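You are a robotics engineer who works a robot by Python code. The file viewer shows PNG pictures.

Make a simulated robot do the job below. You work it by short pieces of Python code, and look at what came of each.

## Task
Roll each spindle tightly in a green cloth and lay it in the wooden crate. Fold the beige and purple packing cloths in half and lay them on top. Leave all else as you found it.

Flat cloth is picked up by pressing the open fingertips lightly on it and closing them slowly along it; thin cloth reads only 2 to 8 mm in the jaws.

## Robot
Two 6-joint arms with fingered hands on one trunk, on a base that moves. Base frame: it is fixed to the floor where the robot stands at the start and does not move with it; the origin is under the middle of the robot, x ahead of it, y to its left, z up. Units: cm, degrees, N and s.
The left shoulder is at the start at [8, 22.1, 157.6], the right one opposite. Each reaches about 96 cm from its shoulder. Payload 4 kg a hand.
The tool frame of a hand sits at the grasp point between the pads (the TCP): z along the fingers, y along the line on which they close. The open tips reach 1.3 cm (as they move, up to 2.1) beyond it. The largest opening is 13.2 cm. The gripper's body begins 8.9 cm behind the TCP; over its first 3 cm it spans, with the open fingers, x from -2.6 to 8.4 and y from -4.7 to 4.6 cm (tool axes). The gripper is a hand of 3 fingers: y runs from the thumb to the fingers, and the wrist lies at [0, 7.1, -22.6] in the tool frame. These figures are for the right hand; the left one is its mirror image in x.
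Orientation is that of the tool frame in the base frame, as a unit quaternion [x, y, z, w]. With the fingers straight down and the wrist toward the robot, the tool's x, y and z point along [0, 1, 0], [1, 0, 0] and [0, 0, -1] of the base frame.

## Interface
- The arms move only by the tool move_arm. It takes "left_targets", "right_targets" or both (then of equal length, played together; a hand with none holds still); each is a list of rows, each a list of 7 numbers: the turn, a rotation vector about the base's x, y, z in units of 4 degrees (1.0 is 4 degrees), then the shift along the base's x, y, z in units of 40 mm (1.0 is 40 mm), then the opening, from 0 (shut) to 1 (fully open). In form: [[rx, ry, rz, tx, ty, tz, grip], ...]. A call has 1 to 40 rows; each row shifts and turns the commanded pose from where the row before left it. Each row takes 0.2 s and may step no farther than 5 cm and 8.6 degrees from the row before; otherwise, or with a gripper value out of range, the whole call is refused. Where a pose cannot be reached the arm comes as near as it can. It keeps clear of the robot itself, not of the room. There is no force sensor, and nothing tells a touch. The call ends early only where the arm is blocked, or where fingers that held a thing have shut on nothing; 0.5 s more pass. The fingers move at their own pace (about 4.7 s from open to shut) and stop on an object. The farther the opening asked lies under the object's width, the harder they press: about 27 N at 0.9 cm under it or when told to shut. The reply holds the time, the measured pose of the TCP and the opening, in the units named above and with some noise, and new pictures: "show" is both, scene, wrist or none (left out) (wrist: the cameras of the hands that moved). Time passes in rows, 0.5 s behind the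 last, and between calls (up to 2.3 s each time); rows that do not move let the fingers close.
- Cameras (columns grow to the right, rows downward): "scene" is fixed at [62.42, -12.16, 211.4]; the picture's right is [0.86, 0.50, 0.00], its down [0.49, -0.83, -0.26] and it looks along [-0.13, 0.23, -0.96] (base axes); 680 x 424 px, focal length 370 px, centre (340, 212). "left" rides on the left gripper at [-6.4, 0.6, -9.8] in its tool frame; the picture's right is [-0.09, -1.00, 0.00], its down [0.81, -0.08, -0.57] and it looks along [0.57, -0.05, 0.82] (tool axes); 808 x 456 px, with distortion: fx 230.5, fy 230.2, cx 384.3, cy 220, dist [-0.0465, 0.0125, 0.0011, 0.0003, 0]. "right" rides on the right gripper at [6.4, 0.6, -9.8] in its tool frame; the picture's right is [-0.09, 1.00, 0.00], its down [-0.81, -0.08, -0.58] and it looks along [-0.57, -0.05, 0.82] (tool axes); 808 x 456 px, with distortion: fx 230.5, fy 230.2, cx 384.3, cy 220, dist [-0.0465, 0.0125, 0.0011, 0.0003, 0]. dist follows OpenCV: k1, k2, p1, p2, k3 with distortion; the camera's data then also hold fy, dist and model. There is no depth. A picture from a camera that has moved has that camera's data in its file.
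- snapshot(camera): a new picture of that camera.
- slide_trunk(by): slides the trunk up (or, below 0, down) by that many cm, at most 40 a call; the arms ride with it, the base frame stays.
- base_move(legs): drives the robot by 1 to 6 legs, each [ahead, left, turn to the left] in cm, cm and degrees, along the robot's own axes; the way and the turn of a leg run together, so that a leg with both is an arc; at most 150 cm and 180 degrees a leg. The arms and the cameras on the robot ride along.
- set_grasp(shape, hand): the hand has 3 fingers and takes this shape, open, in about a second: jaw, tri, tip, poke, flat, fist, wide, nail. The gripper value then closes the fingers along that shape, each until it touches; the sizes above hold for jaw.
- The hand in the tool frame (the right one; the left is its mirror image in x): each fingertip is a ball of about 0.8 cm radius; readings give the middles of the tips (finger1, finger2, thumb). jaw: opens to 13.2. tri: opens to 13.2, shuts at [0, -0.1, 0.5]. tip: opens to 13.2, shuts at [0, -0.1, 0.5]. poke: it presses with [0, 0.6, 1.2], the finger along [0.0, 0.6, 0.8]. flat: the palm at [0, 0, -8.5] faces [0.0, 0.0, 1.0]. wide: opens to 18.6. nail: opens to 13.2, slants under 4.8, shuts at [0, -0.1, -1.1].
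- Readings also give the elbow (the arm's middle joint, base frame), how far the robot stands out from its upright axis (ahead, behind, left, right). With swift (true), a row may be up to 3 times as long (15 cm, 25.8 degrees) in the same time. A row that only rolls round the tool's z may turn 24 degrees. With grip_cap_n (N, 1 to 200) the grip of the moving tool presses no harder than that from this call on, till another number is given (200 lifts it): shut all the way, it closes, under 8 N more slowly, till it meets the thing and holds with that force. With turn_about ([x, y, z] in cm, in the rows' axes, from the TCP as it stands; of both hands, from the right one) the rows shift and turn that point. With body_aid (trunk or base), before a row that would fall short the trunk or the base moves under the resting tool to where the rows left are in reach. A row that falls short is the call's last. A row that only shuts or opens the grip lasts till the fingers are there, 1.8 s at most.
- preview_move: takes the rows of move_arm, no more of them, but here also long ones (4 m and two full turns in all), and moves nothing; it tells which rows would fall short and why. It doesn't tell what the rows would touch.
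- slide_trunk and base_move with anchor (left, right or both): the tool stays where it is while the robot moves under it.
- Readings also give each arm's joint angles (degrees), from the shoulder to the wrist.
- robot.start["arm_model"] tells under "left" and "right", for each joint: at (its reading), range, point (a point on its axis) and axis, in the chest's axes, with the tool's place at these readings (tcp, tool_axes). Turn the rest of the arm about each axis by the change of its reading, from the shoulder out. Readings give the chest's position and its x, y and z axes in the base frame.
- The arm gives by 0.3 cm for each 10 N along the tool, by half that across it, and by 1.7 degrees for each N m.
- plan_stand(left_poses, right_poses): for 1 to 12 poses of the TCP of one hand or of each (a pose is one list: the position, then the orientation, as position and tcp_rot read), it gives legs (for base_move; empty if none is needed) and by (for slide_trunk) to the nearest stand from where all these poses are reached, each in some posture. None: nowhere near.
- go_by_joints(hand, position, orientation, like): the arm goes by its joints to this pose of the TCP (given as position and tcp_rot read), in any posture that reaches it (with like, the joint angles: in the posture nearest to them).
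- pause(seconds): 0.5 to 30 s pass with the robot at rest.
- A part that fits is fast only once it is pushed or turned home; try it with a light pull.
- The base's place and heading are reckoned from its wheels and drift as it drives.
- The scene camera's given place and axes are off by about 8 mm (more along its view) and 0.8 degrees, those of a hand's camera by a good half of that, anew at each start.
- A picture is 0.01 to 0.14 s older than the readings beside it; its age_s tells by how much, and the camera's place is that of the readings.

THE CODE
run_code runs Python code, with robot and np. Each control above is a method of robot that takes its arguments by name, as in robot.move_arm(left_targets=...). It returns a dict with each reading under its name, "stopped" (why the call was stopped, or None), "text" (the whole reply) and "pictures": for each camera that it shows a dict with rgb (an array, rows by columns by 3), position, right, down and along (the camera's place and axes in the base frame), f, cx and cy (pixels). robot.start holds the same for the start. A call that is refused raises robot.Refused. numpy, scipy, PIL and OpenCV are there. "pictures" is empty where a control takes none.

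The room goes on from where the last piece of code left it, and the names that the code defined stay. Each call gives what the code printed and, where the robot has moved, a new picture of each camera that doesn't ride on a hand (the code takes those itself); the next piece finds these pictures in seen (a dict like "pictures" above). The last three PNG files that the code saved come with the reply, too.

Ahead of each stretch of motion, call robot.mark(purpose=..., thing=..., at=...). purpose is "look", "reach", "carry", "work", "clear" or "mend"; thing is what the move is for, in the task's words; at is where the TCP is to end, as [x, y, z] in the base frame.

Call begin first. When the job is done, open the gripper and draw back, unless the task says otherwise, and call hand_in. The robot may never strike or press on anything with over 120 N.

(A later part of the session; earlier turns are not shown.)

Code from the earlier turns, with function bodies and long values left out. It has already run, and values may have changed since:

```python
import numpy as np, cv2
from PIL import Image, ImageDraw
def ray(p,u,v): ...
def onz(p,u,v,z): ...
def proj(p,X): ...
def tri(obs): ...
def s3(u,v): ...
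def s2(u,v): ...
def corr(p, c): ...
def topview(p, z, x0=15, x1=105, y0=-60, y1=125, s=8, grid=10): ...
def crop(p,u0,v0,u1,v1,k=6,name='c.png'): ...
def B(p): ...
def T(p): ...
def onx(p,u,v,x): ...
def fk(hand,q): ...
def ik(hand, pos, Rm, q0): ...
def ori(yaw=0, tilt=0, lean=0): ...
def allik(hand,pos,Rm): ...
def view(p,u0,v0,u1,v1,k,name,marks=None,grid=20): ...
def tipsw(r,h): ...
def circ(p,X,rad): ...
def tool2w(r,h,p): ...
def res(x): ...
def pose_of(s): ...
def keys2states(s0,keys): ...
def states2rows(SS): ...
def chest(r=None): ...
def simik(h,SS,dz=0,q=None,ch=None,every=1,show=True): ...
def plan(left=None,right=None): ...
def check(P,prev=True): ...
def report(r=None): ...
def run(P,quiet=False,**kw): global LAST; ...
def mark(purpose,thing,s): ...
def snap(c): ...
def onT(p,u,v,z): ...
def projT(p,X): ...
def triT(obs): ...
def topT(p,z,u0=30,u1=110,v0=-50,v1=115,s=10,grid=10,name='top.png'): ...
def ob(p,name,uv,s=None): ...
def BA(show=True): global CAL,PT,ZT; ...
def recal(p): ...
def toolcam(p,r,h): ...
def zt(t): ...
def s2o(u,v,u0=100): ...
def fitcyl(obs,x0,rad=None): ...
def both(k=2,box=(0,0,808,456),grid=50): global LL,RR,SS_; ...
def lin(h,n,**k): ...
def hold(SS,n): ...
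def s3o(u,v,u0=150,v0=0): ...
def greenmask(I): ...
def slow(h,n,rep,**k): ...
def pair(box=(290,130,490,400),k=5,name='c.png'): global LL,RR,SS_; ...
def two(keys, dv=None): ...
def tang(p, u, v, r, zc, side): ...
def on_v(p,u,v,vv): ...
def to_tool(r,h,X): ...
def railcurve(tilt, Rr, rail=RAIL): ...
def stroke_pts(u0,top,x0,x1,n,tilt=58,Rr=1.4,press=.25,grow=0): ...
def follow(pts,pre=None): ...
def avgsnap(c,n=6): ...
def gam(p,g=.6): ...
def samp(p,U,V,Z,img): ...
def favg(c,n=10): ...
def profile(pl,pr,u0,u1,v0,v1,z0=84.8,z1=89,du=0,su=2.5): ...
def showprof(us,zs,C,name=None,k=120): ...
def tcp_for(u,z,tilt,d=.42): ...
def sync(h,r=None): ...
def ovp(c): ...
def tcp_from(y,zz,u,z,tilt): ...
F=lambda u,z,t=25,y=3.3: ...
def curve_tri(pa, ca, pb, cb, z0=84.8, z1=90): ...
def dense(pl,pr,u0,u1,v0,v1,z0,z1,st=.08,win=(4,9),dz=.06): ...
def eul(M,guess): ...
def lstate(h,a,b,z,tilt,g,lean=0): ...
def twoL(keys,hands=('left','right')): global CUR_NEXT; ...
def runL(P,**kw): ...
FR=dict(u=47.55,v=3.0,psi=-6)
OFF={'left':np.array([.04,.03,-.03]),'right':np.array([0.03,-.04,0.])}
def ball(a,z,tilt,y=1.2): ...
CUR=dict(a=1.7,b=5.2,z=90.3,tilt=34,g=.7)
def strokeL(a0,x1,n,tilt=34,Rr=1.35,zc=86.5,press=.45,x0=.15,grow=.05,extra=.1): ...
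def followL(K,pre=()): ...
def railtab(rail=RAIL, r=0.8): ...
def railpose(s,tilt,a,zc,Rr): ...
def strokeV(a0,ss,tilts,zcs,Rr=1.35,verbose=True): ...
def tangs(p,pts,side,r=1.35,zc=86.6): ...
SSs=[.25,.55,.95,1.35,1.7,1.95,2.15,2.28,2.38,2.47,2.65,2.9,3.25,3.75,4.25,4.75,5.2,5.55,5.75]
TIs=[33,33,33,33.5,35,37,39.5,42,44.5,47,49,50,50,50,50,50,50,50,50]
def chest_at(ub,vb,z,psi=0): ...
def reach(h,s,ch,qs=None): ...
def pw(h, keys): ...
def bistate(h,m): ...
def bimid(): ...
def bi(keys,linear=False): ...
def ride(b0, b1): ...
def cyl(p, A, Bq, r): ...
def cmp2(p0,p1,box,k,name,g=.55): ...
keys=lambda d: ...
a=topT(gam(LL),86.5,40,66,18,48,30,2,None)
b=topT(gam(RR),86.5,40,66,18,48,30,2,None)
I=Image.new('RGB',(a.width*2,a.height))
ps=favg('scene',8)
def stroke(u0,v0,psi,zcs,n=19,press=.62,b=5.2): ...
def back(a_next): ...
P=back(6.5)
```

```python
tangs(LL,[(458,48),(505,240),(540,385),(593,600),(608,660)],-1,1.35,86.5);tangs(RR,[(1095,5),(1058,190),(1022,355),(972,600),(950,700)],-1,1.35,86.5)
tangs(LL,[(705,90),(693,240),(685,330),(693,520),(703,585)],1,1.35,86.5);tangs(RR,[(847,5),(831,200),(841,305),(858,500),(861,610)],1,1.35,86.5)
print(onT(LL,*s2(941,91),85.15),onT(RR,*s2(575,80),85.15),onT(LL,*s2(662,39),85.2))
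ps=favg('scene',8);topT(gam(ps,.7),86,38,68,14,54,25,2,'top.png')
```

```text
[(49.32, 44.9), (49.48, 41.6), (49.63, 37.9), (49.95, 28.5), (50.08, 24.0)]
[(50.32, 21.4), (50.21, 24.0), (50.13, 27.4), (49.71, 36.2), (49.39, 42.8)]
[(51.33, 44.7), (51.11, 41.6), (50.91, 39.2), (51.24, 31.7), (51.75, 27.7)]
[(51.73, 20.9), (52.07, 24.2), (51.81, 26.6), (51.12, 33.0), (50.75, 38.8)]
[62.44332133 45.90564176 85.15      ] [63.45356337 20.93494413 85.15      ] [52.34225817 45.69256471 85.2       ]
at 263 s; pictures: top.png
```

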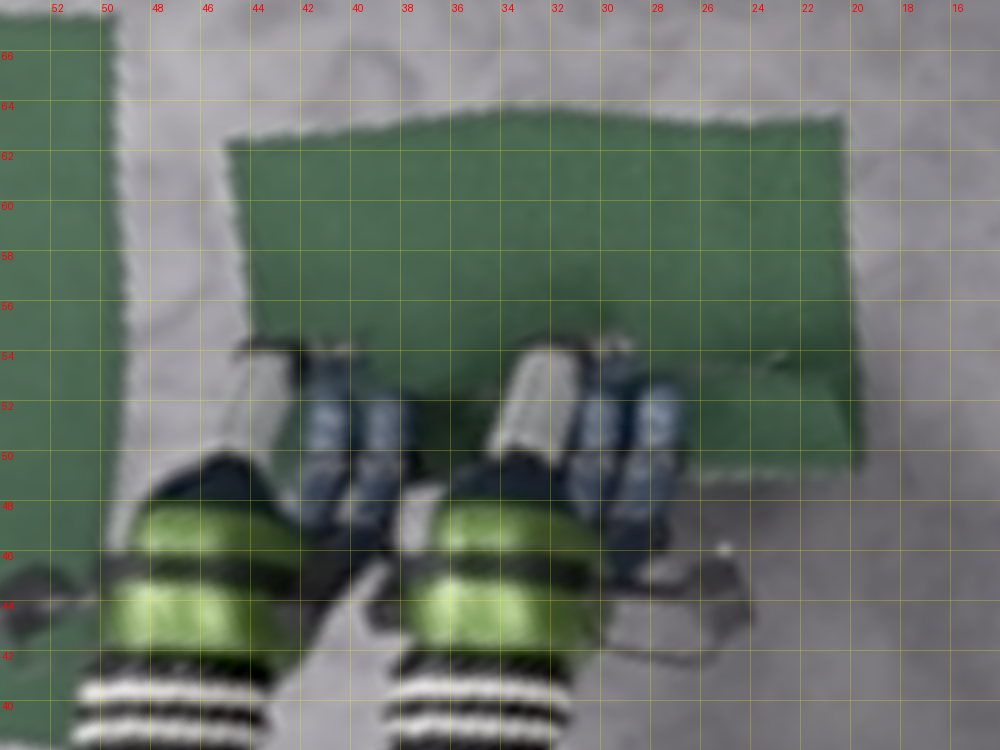

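```python
P=stroke(49.9,33.2,2.0,[86.6,86.65,86.65,86.7,86.8])
mark('work','roll the second spindle in its green cloth',P['right'][-1])
r=runL(P)
tmpL=snap('left');tmpR=snap('right')
P=back(6.7)
mark('reach','the roll, for the next stroke',P['right'][-1])
r=runL(P)
both(2)
```

```text
left cmd [  61.57   38.76   88.61 -178.71   49.98    1.53    0.7 ] off [-0.03 -0.1   0.38] [-0.   0.7 -0.1] w 0.9 tips [[-1.18, 1.35, 0.62], [1.17, 1.26, 0.57], [-0.04, -1.27, 0.46]] q [-43.5, -22.1, 99.7, -101.1, -46.0, -73.4]
right cmd [ 62.01  28.5   88.64 181.29  49.98   1.53   0.7 ] off [-0.13 -0.01  0.29] [0.  0.7 0.5] w 0.66 tips [[1.24, 1.34, 0.5], [-1.12, 1.27, 0.65], [0.08, -1.19, 0.39]] q [-49.0, -18.2, 96.7, -99.6, -47.8, -75.0]
t 267.7 chest [11.04, 32.92, 145.64] base [10.68, 33.2, 9.3]
left cmd [  56.41   38.58   90.61 -178.32   32.98    1.09    0.7 ] off [-0.09 -0.02 -0.01] [0.1 0.1 0. ] w 0.82 tips [[-1.12, 1.21, 0.46], [1.16, 1.21, 0.44], [-0.04, -1.27, 0.46]] q [-47.0, -26.5, 115.0, -69.0, -50.2, -102.7]
right cmd [ 56.86  28.32  90.64 181.68  32.98   1.09   0.7 ] off [-0.11 -0.16 -0.05] [ 0. -0. -0.] w 0.62 tips [[1.24, 1.34, 0.5], [-1.09, 1.2, 0.51], [0.08, -1.19, 0.39]] q [-52.1, -22.1, 112.1, -68.5, -52.5, -103.5]
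t 270.0 chest [11.11, 32.96, 145.64] base [10.68, 33.2, 9.3]
at 270 s; pictures: scene, r.png, l.png
```

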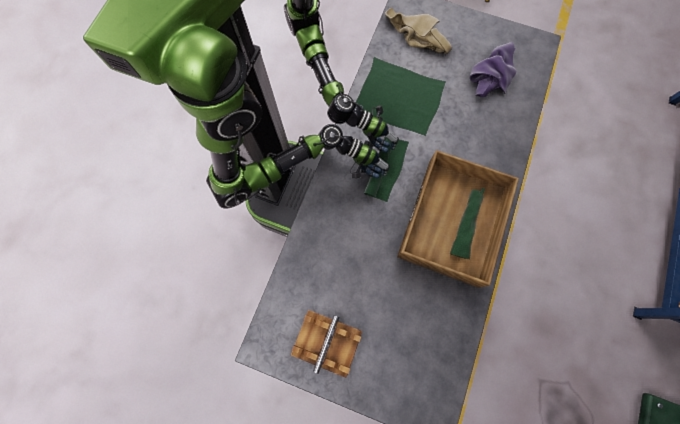

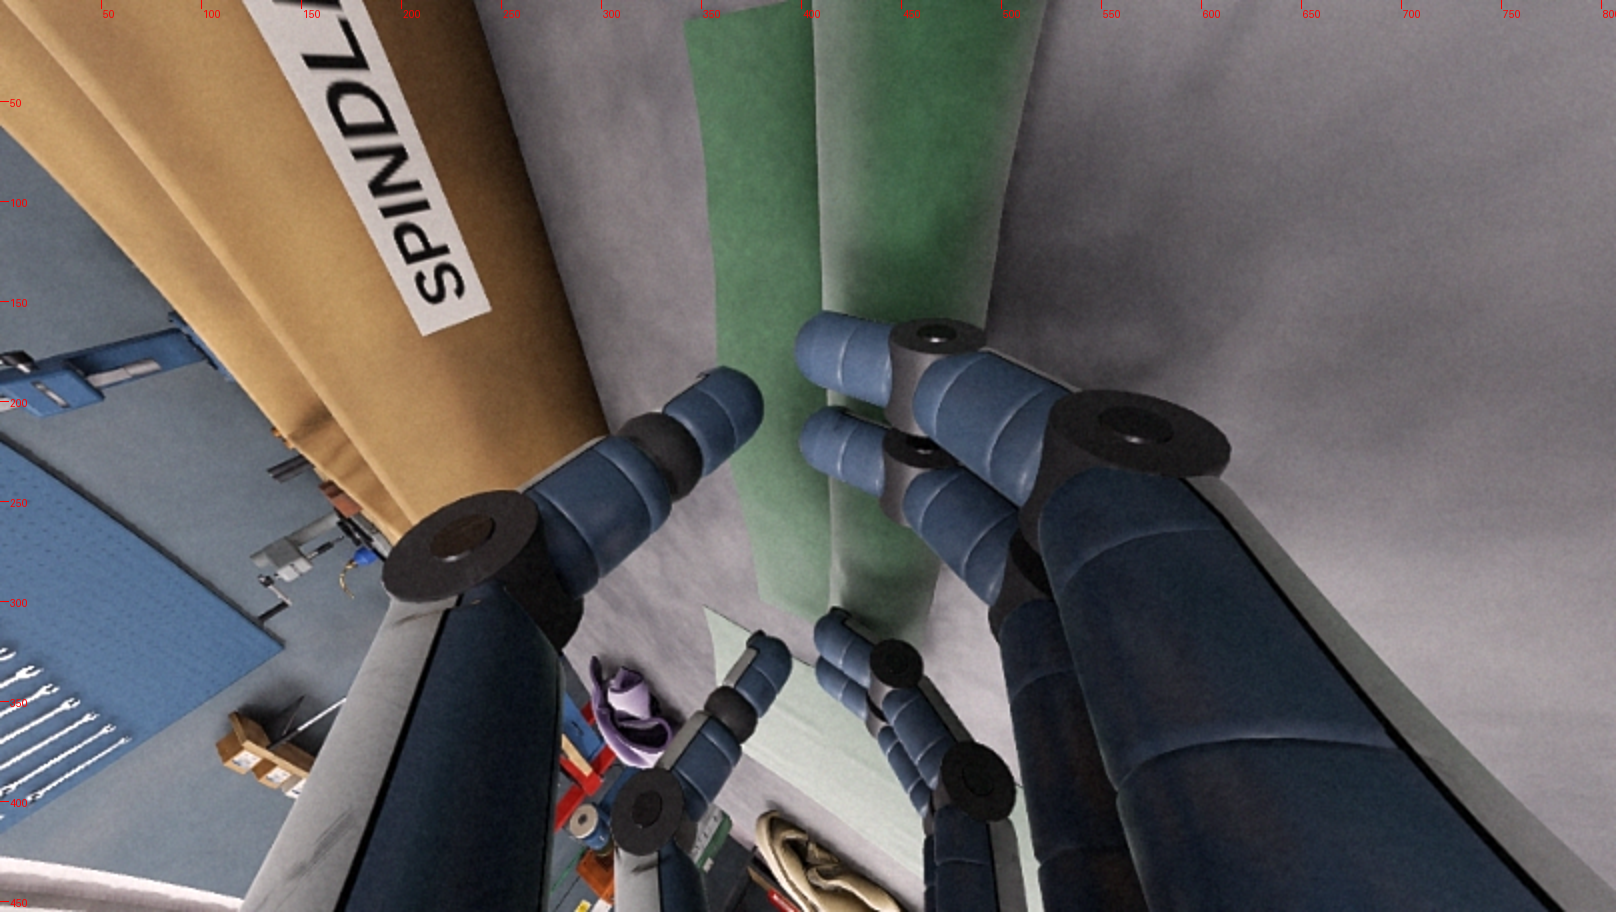

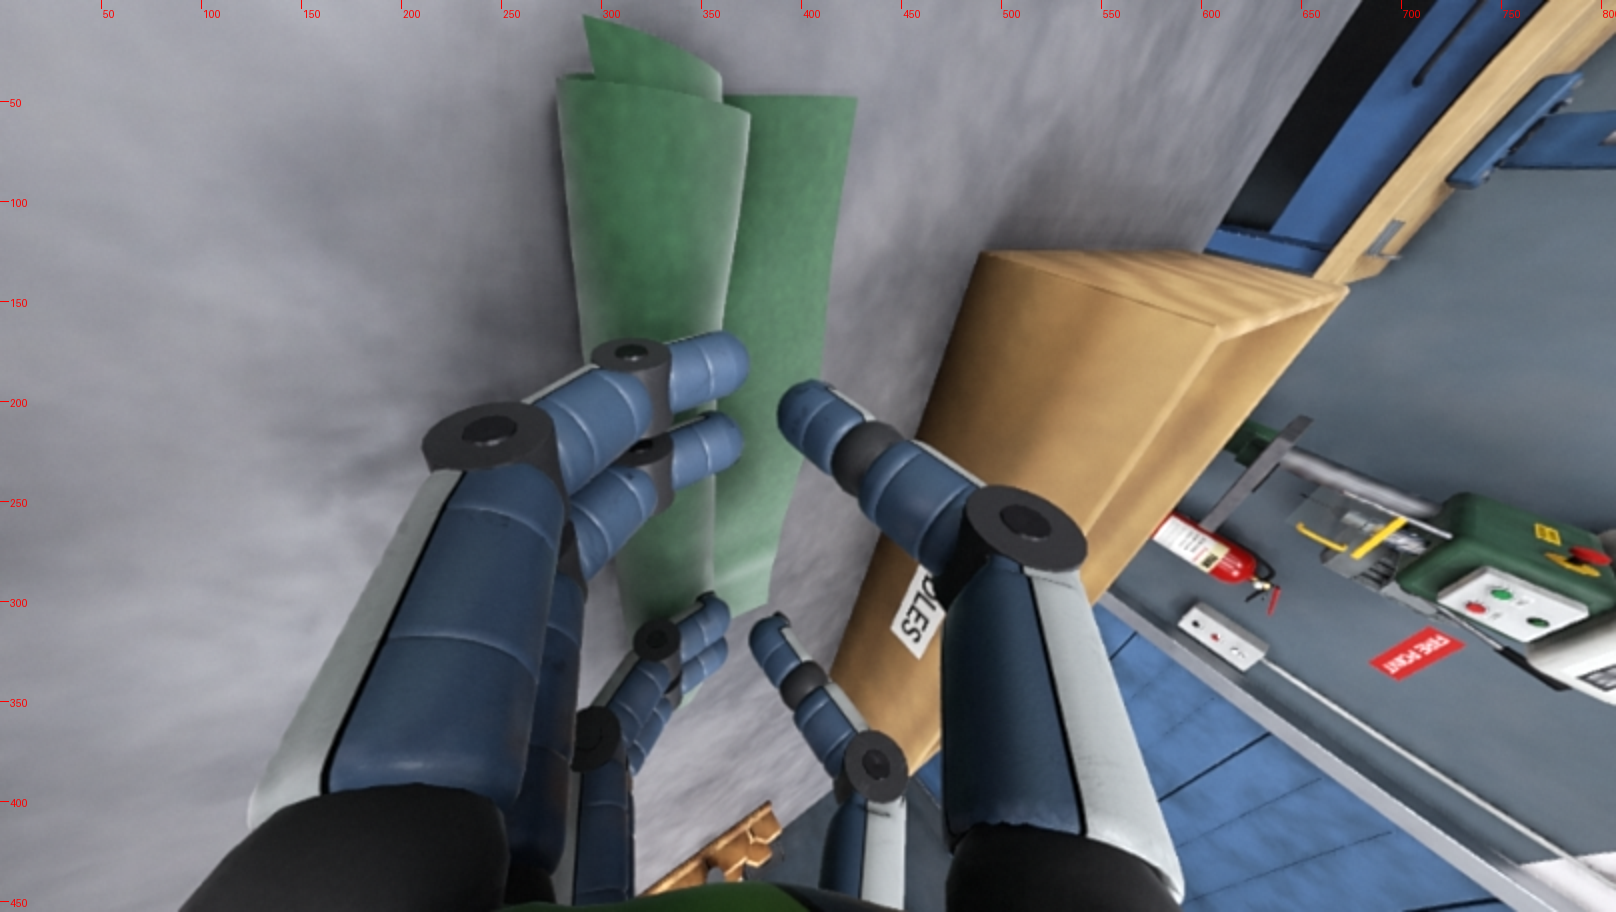

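```python
import time, inspect
both(2)
print(SSs,TIs)
```

```text
[0.25, 0.55, 0.95, 1.35, 1.7, 1.95, 2.15, 2.28, 2.38, 2.47, 2.65, 2.9, 3.25, 3.75, 4.25, 4.75, 5.2, 5.55, 5.75] [33, 33, 33, 33.5, 35, 37, 39.5, 42, 44.5, 47, 49, 50, 50, 50, 50, 50, 50, 50, 50]
at 270 s; pictures: r.png, l.png
```

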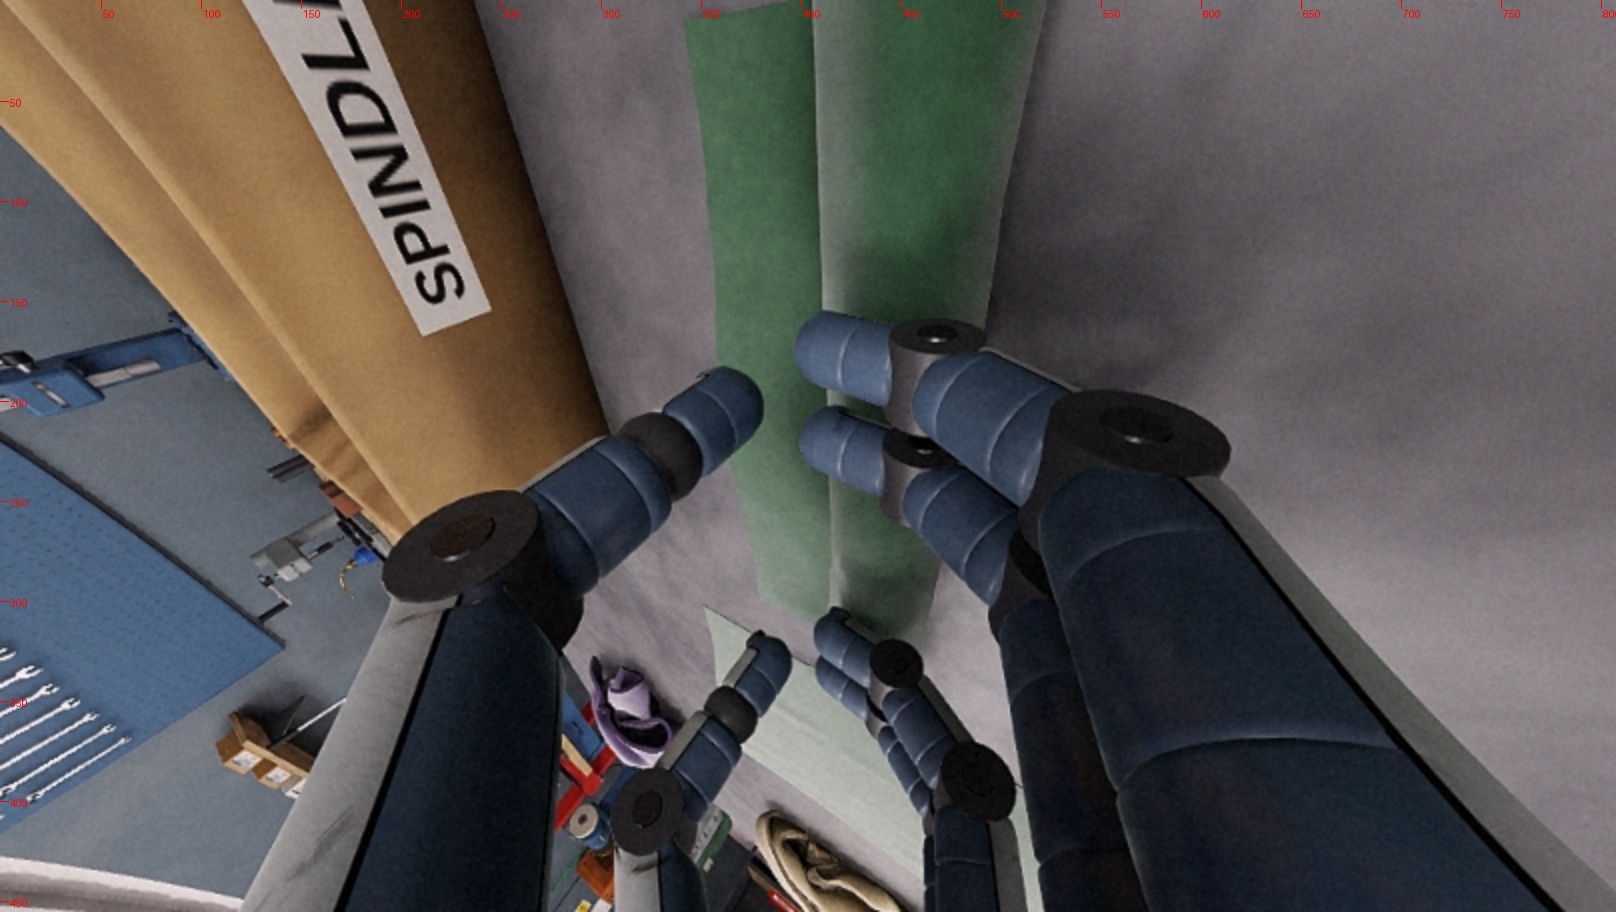

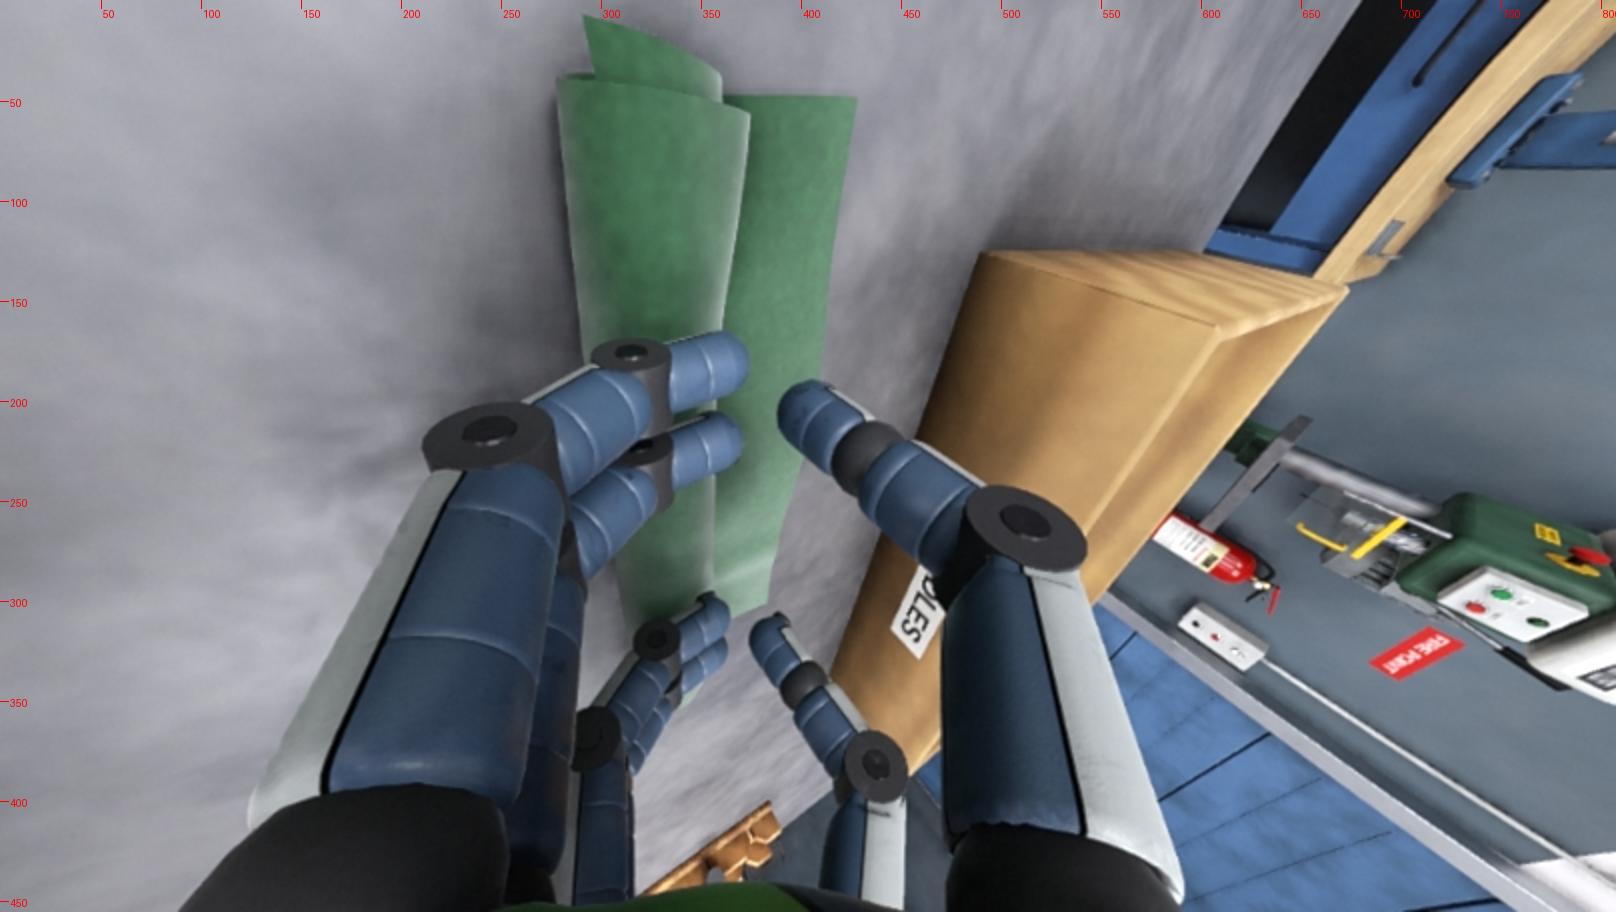

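```python
for r,zc in ((1.5,86.65),(1.65,86.8)):
    print(r,zc)
    tangs(LL,[(557,82),(566,200),(583,360),(625,625)],-1,r,zc)
    tangs(RR,[(1046,5),(1010,160),(987,320),(935,595)],-1,r,zc)
    tangs(LL,[(750,115),(738,220),(723,325),(714,580)],1,r,zc)
    tangs(RR,[(814,5),(820,160),(823,305),(831,600)],1,r,zc)
print([onT(LL,*s2(*q),85.15).round(1) for q in [(857,98),(830,280),(800,470),(768,600)]])
print([onT(RR,*s2(*q),85.15).round(1) for q in [(684,21),(706,190),(718,360),(758,595)]])
```

```text
1.5 86.65
[(54.75, 44.8), (54.71, 42.6), (54.74, 38.6), (55.26, 25.9)]
[(55.35, 21.5), (55.41, 23.8), (55.2, 27.0), (54.82, 37.2)]
[(55.97, 44.7), (55.89, 42.4), (55.68, 39.6), (56.14, 28.2)]
[(56.41, 21.2), (56.28, 23.7), (56.18, 27.0), (55.66, 39.2)]
1.65 86.8
[(54.87, 44.8), (54.83, 42.6), (54.86, 38.6), (55.37, 26.1)]
[(55.48, 21.6), (55.54, 23.8), (55.34, 27.0), (54.96, 37.0)]
[(55.7, 44.7), (55.62, 42.4), (55.42, 39.7), (55.87, 28.5)]
[(56.16, 21.2), (56.03, 23.7), (55.94, 26.9), (55.43, 38.9)]
[array([62.4, 45.7, 85.2]), array([62.8, 40. , 85.2]), array([63.2, 30.7, 85.2]), array([62.8, 20.7, 85.2])]
[array([62.8, 20.6, 85.2]), array([62.7, 24.7, 85.2]), array([63.2, 30.7, 85.2]), array([62.6, 45.5, 85.2])]
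at 270 s; pictures: none, as the robot has not moved
```

```python
P=stroke(55.0,33.2,2.0,[86.75,86.8,86.85,86.9,86.9],n=19,press=.62)
check(P,prev=False)
print(P['left'][[0,2,4,-1]].round(2))
mark('work','roll spindle in green cloth',P['right'][-1])
runL(P)
pair()
```

```text
left 22 rows, max turn 2.5, max shift 1.0
left ik err max 0.00 at 20 min [ -46.  -26.   94. -105.  -49. -103.] max [-36. -16. 115. -69. -39. -71.] step [2. 1. 2. 5. 2. 5.] end [ -36.  -16.   94. -105.  -39.  -71.]
right 22 rows, max turn 2.5, max shift 1.0
right ik err max 0.00 at 18 min [ -51.  -22.   91. -103.  -52. -104.] max [-41. -12. 112. -68. -41. -73.] step [2. 1. 2. 5. 2. 4.] end [ -41.  -12.   91. -103.  -41.  -73.]
[[  56.41   38.58   90.61 -178.32   32.98    1.09    0.7 ]
 [  56.4    38.4    90.04 -178.32   32.98    1.09    0.7 ]
 [  56.4    38.4    89.19 -178.32   32.98    1.09    0.7 ]
 [  66.67   38.76   88.71 -178.71   49.98    1.53    0.7 ]]
left cmd [  66.67   38.76   88.71 -178.71   49.98    1.53    0.7 ] off [-0.06 -0.13  0.38] [-0.2  0.6  0. ] w 0.86 tips [[-1.1, 1.34, 0.54], [1.25, 1.34, 0.53], [-0.04, -1.27, 0.46]] q [-35.9, -16.4, 95.5, -102.8, -38.7, -73.0]
right cmd [ 67.11  28.5   88.74 181.29  49.98   1.53   0.7 ] off [-0.19 -0.08  0.26] [0.3 0.8 0. ] w 0.66 tips [[1.24, 1.34, 0.5], [-1.09, 1.2, 0.51], [0.08, -1.19, 0.39]] q [-41.2, -12.9, 92.6, -101.1, -40.5, -74.5]
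t 274.9 chest [10.98, 32.92, 145.64] base [10.68, 33.21, 9.3]
at 275 s; pictures: scene, c.png
```

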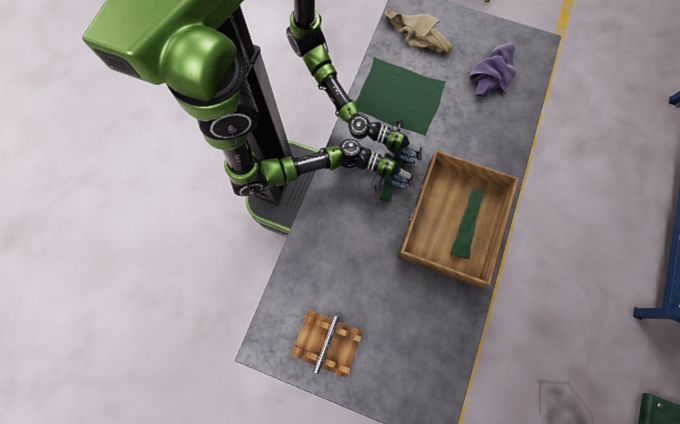

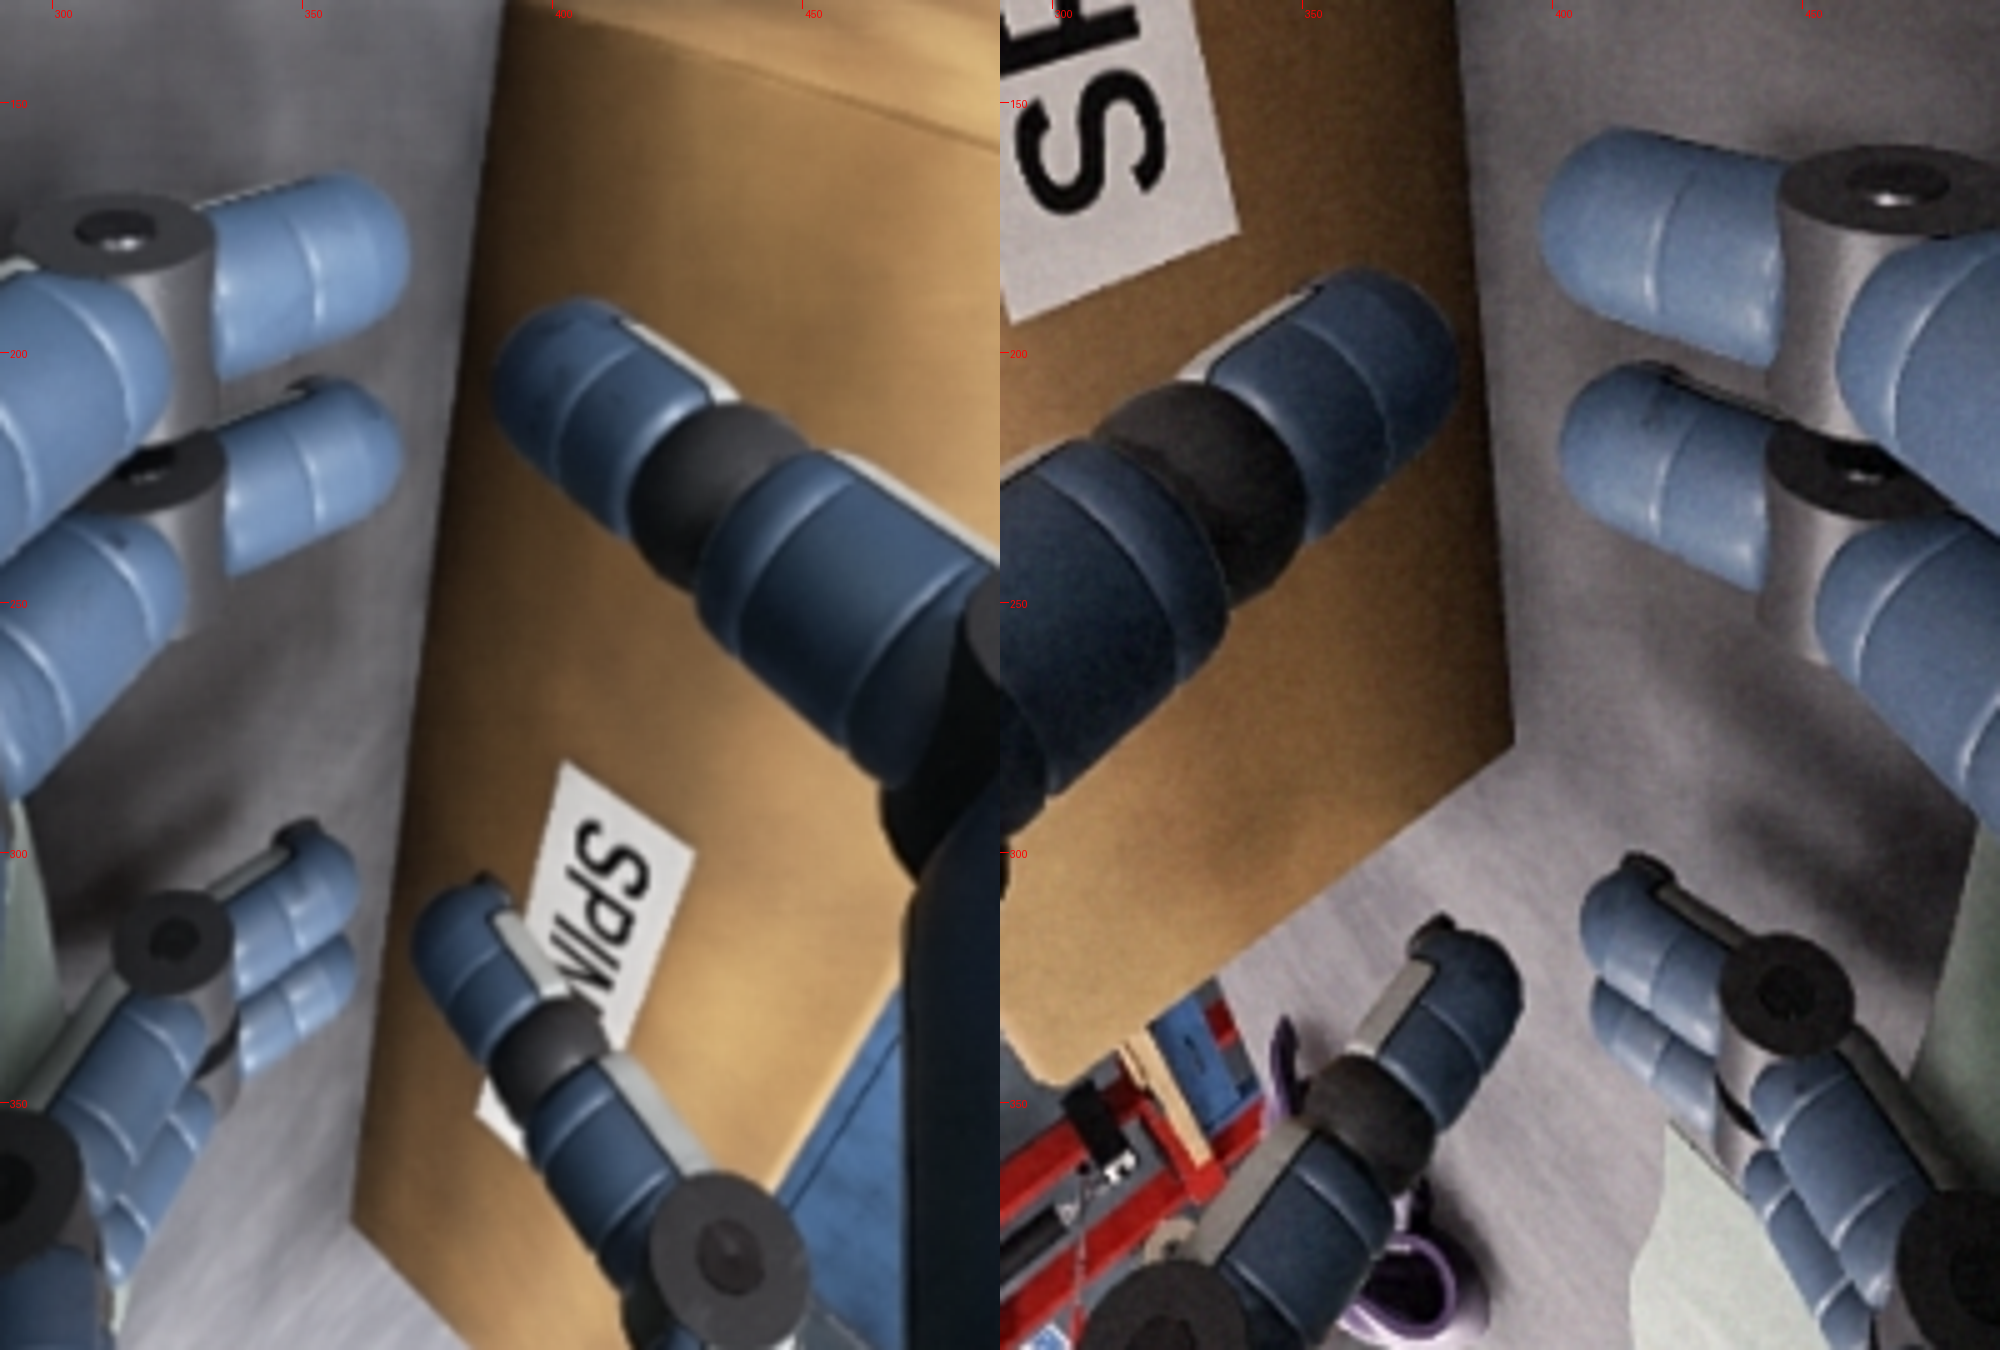

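```python
both(2)
```

```text
at 275 s; pictures: r.png, l.png
```

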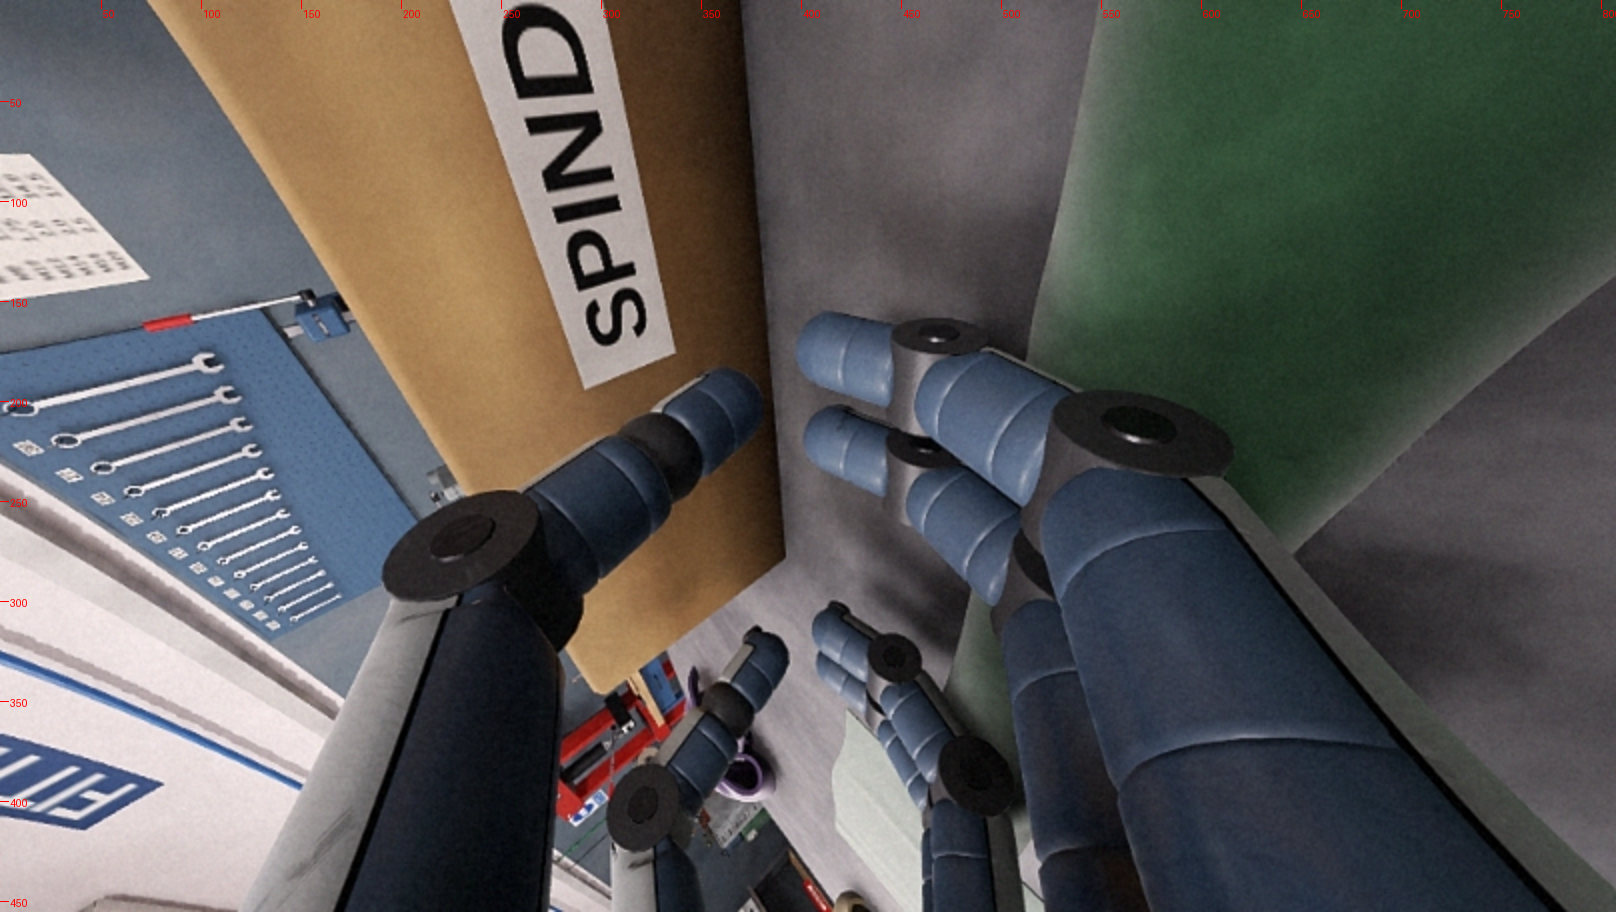

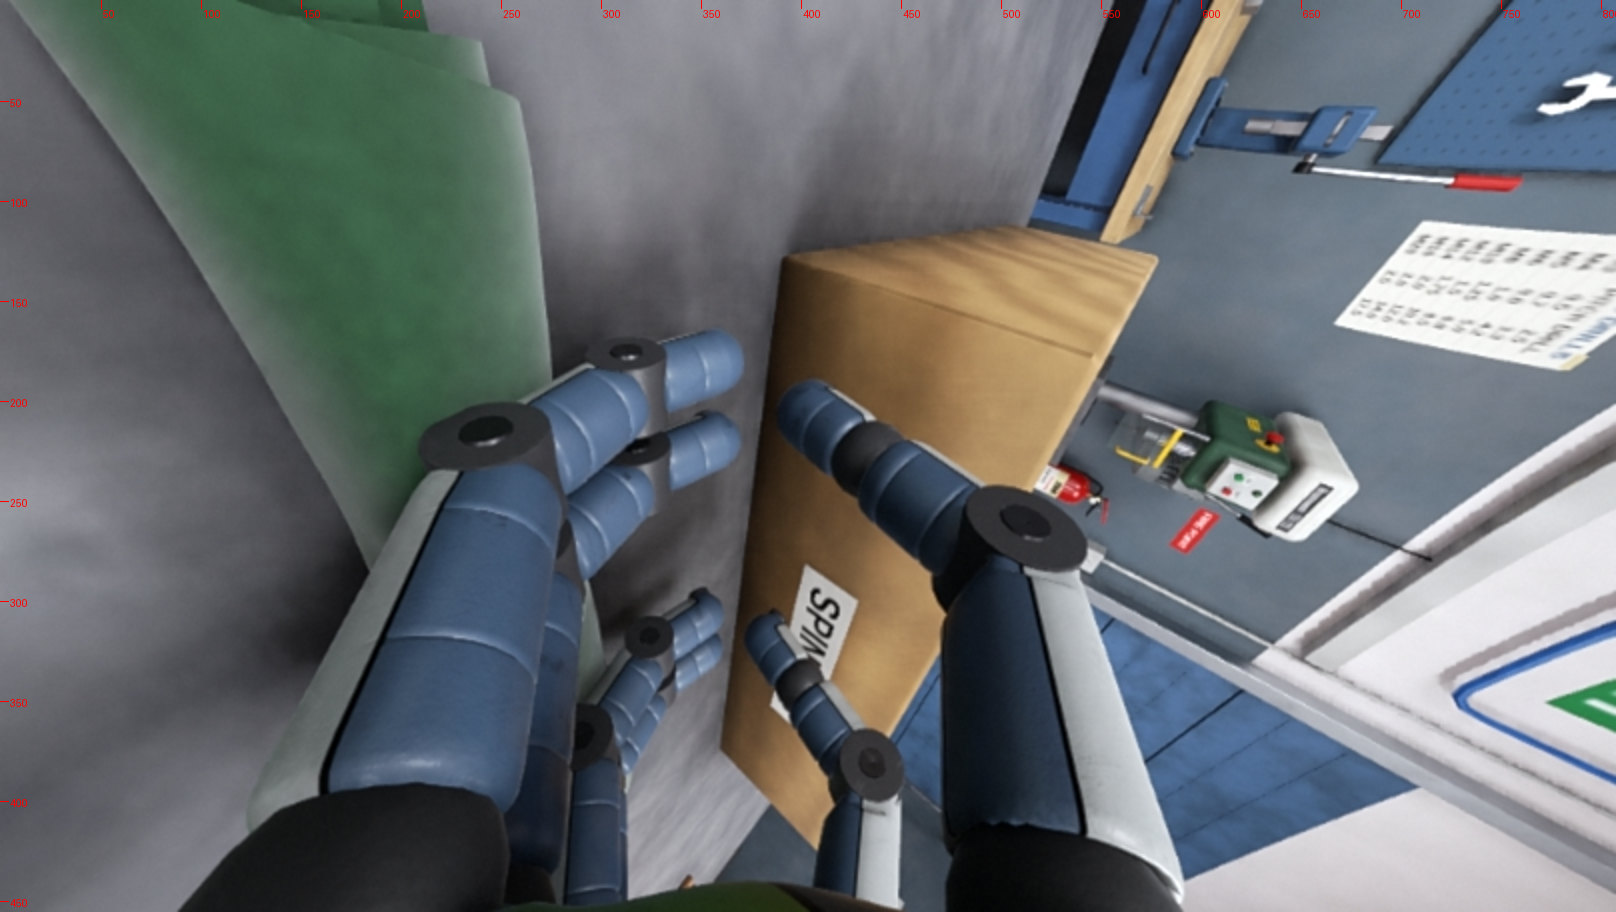

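```python
for r,zc in ((1.5,86.65),):
    tangs(LL,[(8,5),(130,165),(250,340),(370,570)],-1,r,zc)
    tangs(RR,[(1610,280),(1450,410),(1295,552)],-1,r,zc)
    tangs(LL,[(520,105),(540,240),(551,375),(603,660)],1,r,zc)
    tangs(RR,[(1103,5),(1068,180),(1028,360),(945,695)],1,r,zc)
print([onT(LL,*s2(*q),85.15).round(1) for q in [(482,42),(490,85)]])
```

```text
[(60.18, 44.5), (60.24, 43.4), (60.39, 41.5), (60.37, 37.1)]
[(60.58, 24.5), (60.61, 25.8), (60.67, 28.1)]
[(61.18, 44.4), (61.23, 42.6), (61.09, 40.2), (61.31, 30.4)]
[(61.9, 22.3), (61.77, 24.0), (61.64, 26.5), (61.12, 37.5)]
[array([63.1, 45.2, 85.2]), array([63.1, 44.6, 85.2])]
at 275 s; pictures: none, as the robot has not moved
```

```python
K0=strokeV(0,SSs,TIs,np.full(19,86.28),verbose=False)
ss=list(SSs)+[5.85,5.95,6.06,6.3];ti=list(TIs)+[51,52,53,54]
K=strokeV(0,ss,ti,np.full(23,86.28),verbose=False)
for s_,t_,k_ in zip(ss[-5:],ti[-5:],K[-5:]):
    be=railpose(s_,t_,0,86.28,1.35)[1];print(s_,round(np.degrees(be)),k_, 'roll a', round(s_-ss[0]+1.35*(be-railpose(ss[0],ti[0],0,86.28,1.35)[1]),2))
print(CUR)
P=followL(K[-4:]);check(P,prev=True)
```

```text
5.75 16 {'a': 11.854108414068149, 'z': 88.7137455086581, 'tilt': 50.0} roll a 5.48
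5.85 22 {'a': 12.308118800783316, 'z': 88.74063215321935, 'tilt': 51.0} roll a 5.73
5.95 28 {'a': 12.753838257971774, 'z': 88.74394573209098, 'tilt': 52.0} roll a 5.97
6.06 35 {'a': 13.23512982473849, 'z': 88.70991461874733, 'tilt': 53.0} roll a 6.24
6.3 36 {'a': 13.691935115397058, 'z': 88.66279630848953, 'tilt': 54.0} roll a 6.51
{'a': 11.854108414068149, 'b': 5.2, 'z': 88.7137455086581, 'tilt': 50.0, 'g': 0.7}
left 4 rows, max turn 1.0, max shift 0.5
left ik err max 0.00 at 0 min [ -35.  -16.   89. -115.  -40.  -71.] max [ -34.  -13.   94. -105.  -39.  -62.] step [0. 1. 1. 2. 0. 2.] end [ -34.  -13.   89. -115.  -40.  -62.]
right 4 rows, max turn 1.0, max shift 0.5
right ik err max 0.00 at 2 min [ -41.  -12.   86. -113.  -41.  -73.] max [ -39.  -10.   91. -103.  -41.  -64.] step [0. 1. 1. 2. 0. 2.] end [ -39.  -10.   86. -113.  -41.  -64.]
every row is in reach
left fingertips at the last pose, as now bent (base frame): [[61.1, 50.0, 87.2], [61.5, 47.7, 87.3], [62.7, 49.1, 89.5]]
right fingertips at the last pose, as now bent (base frame): [[63.6, 37.5, 87.3], [63.1, 39.8, 87.3], [64.6, 38.9, 89.3]]
at 275 s; pictures: scene
```

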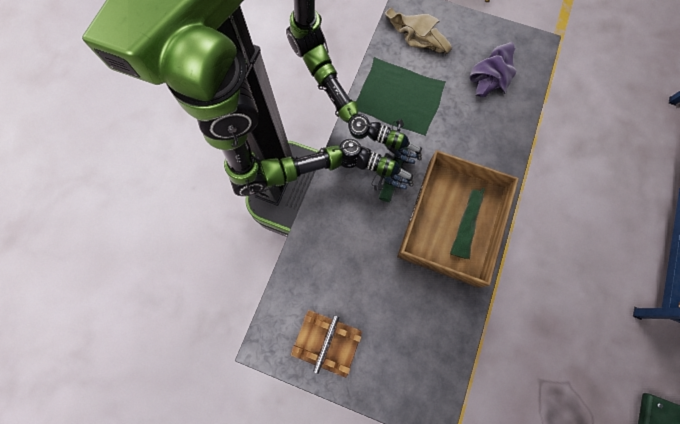

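```python
mark('work','roll spindle in green cloth',P['right'][-1])
runL(P)
a=CUR['a'];z=CUR['z']
P=twoL([(2,dict(a=a,z=z+1.3,tilt=53)),(2,dict(a=a-1.3,z=z+2.4,tilt=45,g=1.2)),(8,dict(a=6.8,z=91.0,tilt=0,g=5.5,b=5.4))])
check(P,prev=False)
mark('reach','rolled spindle',P['right'][-1])
runL(P)
both(2)
```

```text
left cmd [  68.5    38.82   88.66 -178.82   53.98    1.62    0.7 ] off [ 0.04 -0.09  0.19] [-0.1  0.9 -0.1] w 0.78 tips [[-1.21, 1.26, 0.58], [1.27, 1.12, 0.59], [-0.04, -1.27, 0.46]] q [-34.2, -14.1, 90.8, -112.2, -39.2, -64.5]
right cmd [ 68.95  28.56  88.69 181.18  53.98   1.62   0.7 ] off [-0.07 -0.06  0.09] [0.1 0.5 0.2] w 0.66 tips [[1.24, 1.34, 0.5], [-1.09, 1.2, 0.51], [0.08, -1.19, 0.39]] q [-39.7, -10.6, 87.3, -111.5, -41.2, -65.0]
t 276.4 chest [11.11, 32.94, 145.63] base [10.68, 33.21, 9.3]
left 12 rows, max turn 7.5, max shift 0.9
left ik err max 0.00 at 8 min [ -34.  -16.   89. -115.  -70. -152.] max [-25.  -5. 112. -18. -35. -62.] step [ 2.  2.  4. 16.  7. 15.] end [ -25.   -5.  111.  -18.  -70. -152.]
right 12 rows, max turn 7.5, max shift 0.9
right ik err max 0.00 at 8 min [ -39.  -12.   86. -113.  -71. -150.] max [-31.  -2. 109. -20. -38. -64.] step [ 2.  2.  4. 15.  7. 14.] end [ -31.   -2.  107.  -20.  -71. -150.]
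left cmd [  61.61   38.78   91.   -178.      0.      0.      5.5 ] off [ 0.   -0.   -0.05] [-0.2 -0.2  0. ] w 5.3 tips [[-1.26, 3.56, 0.54], [1.22, 3.57, 0.64], [-0.01, -3.55, 0.39]] q [-25.6, -6.1, 111.8, -18.2, -69.7, -152.0]
right cmd [ 62.06  28.12  91.03 182.     0.     0.     5.5 ] off [-0.08 -0.16 -0.12] [-0.1  0.1  0. ] w 5.34 tips [[1.18, 3.48, 0.51], [-1.27, 3.46, 0.53], [0.02, -3.6, 0.51]] q [-31.3, -2.6, 108.2, -19.7, -70.6, -149.8]
t 279.3 chest [11.25, 32.99, 145.64] base [10.68, 33.2, 9.3]
at 279 s; pictures: scene, r.png, l.png
```

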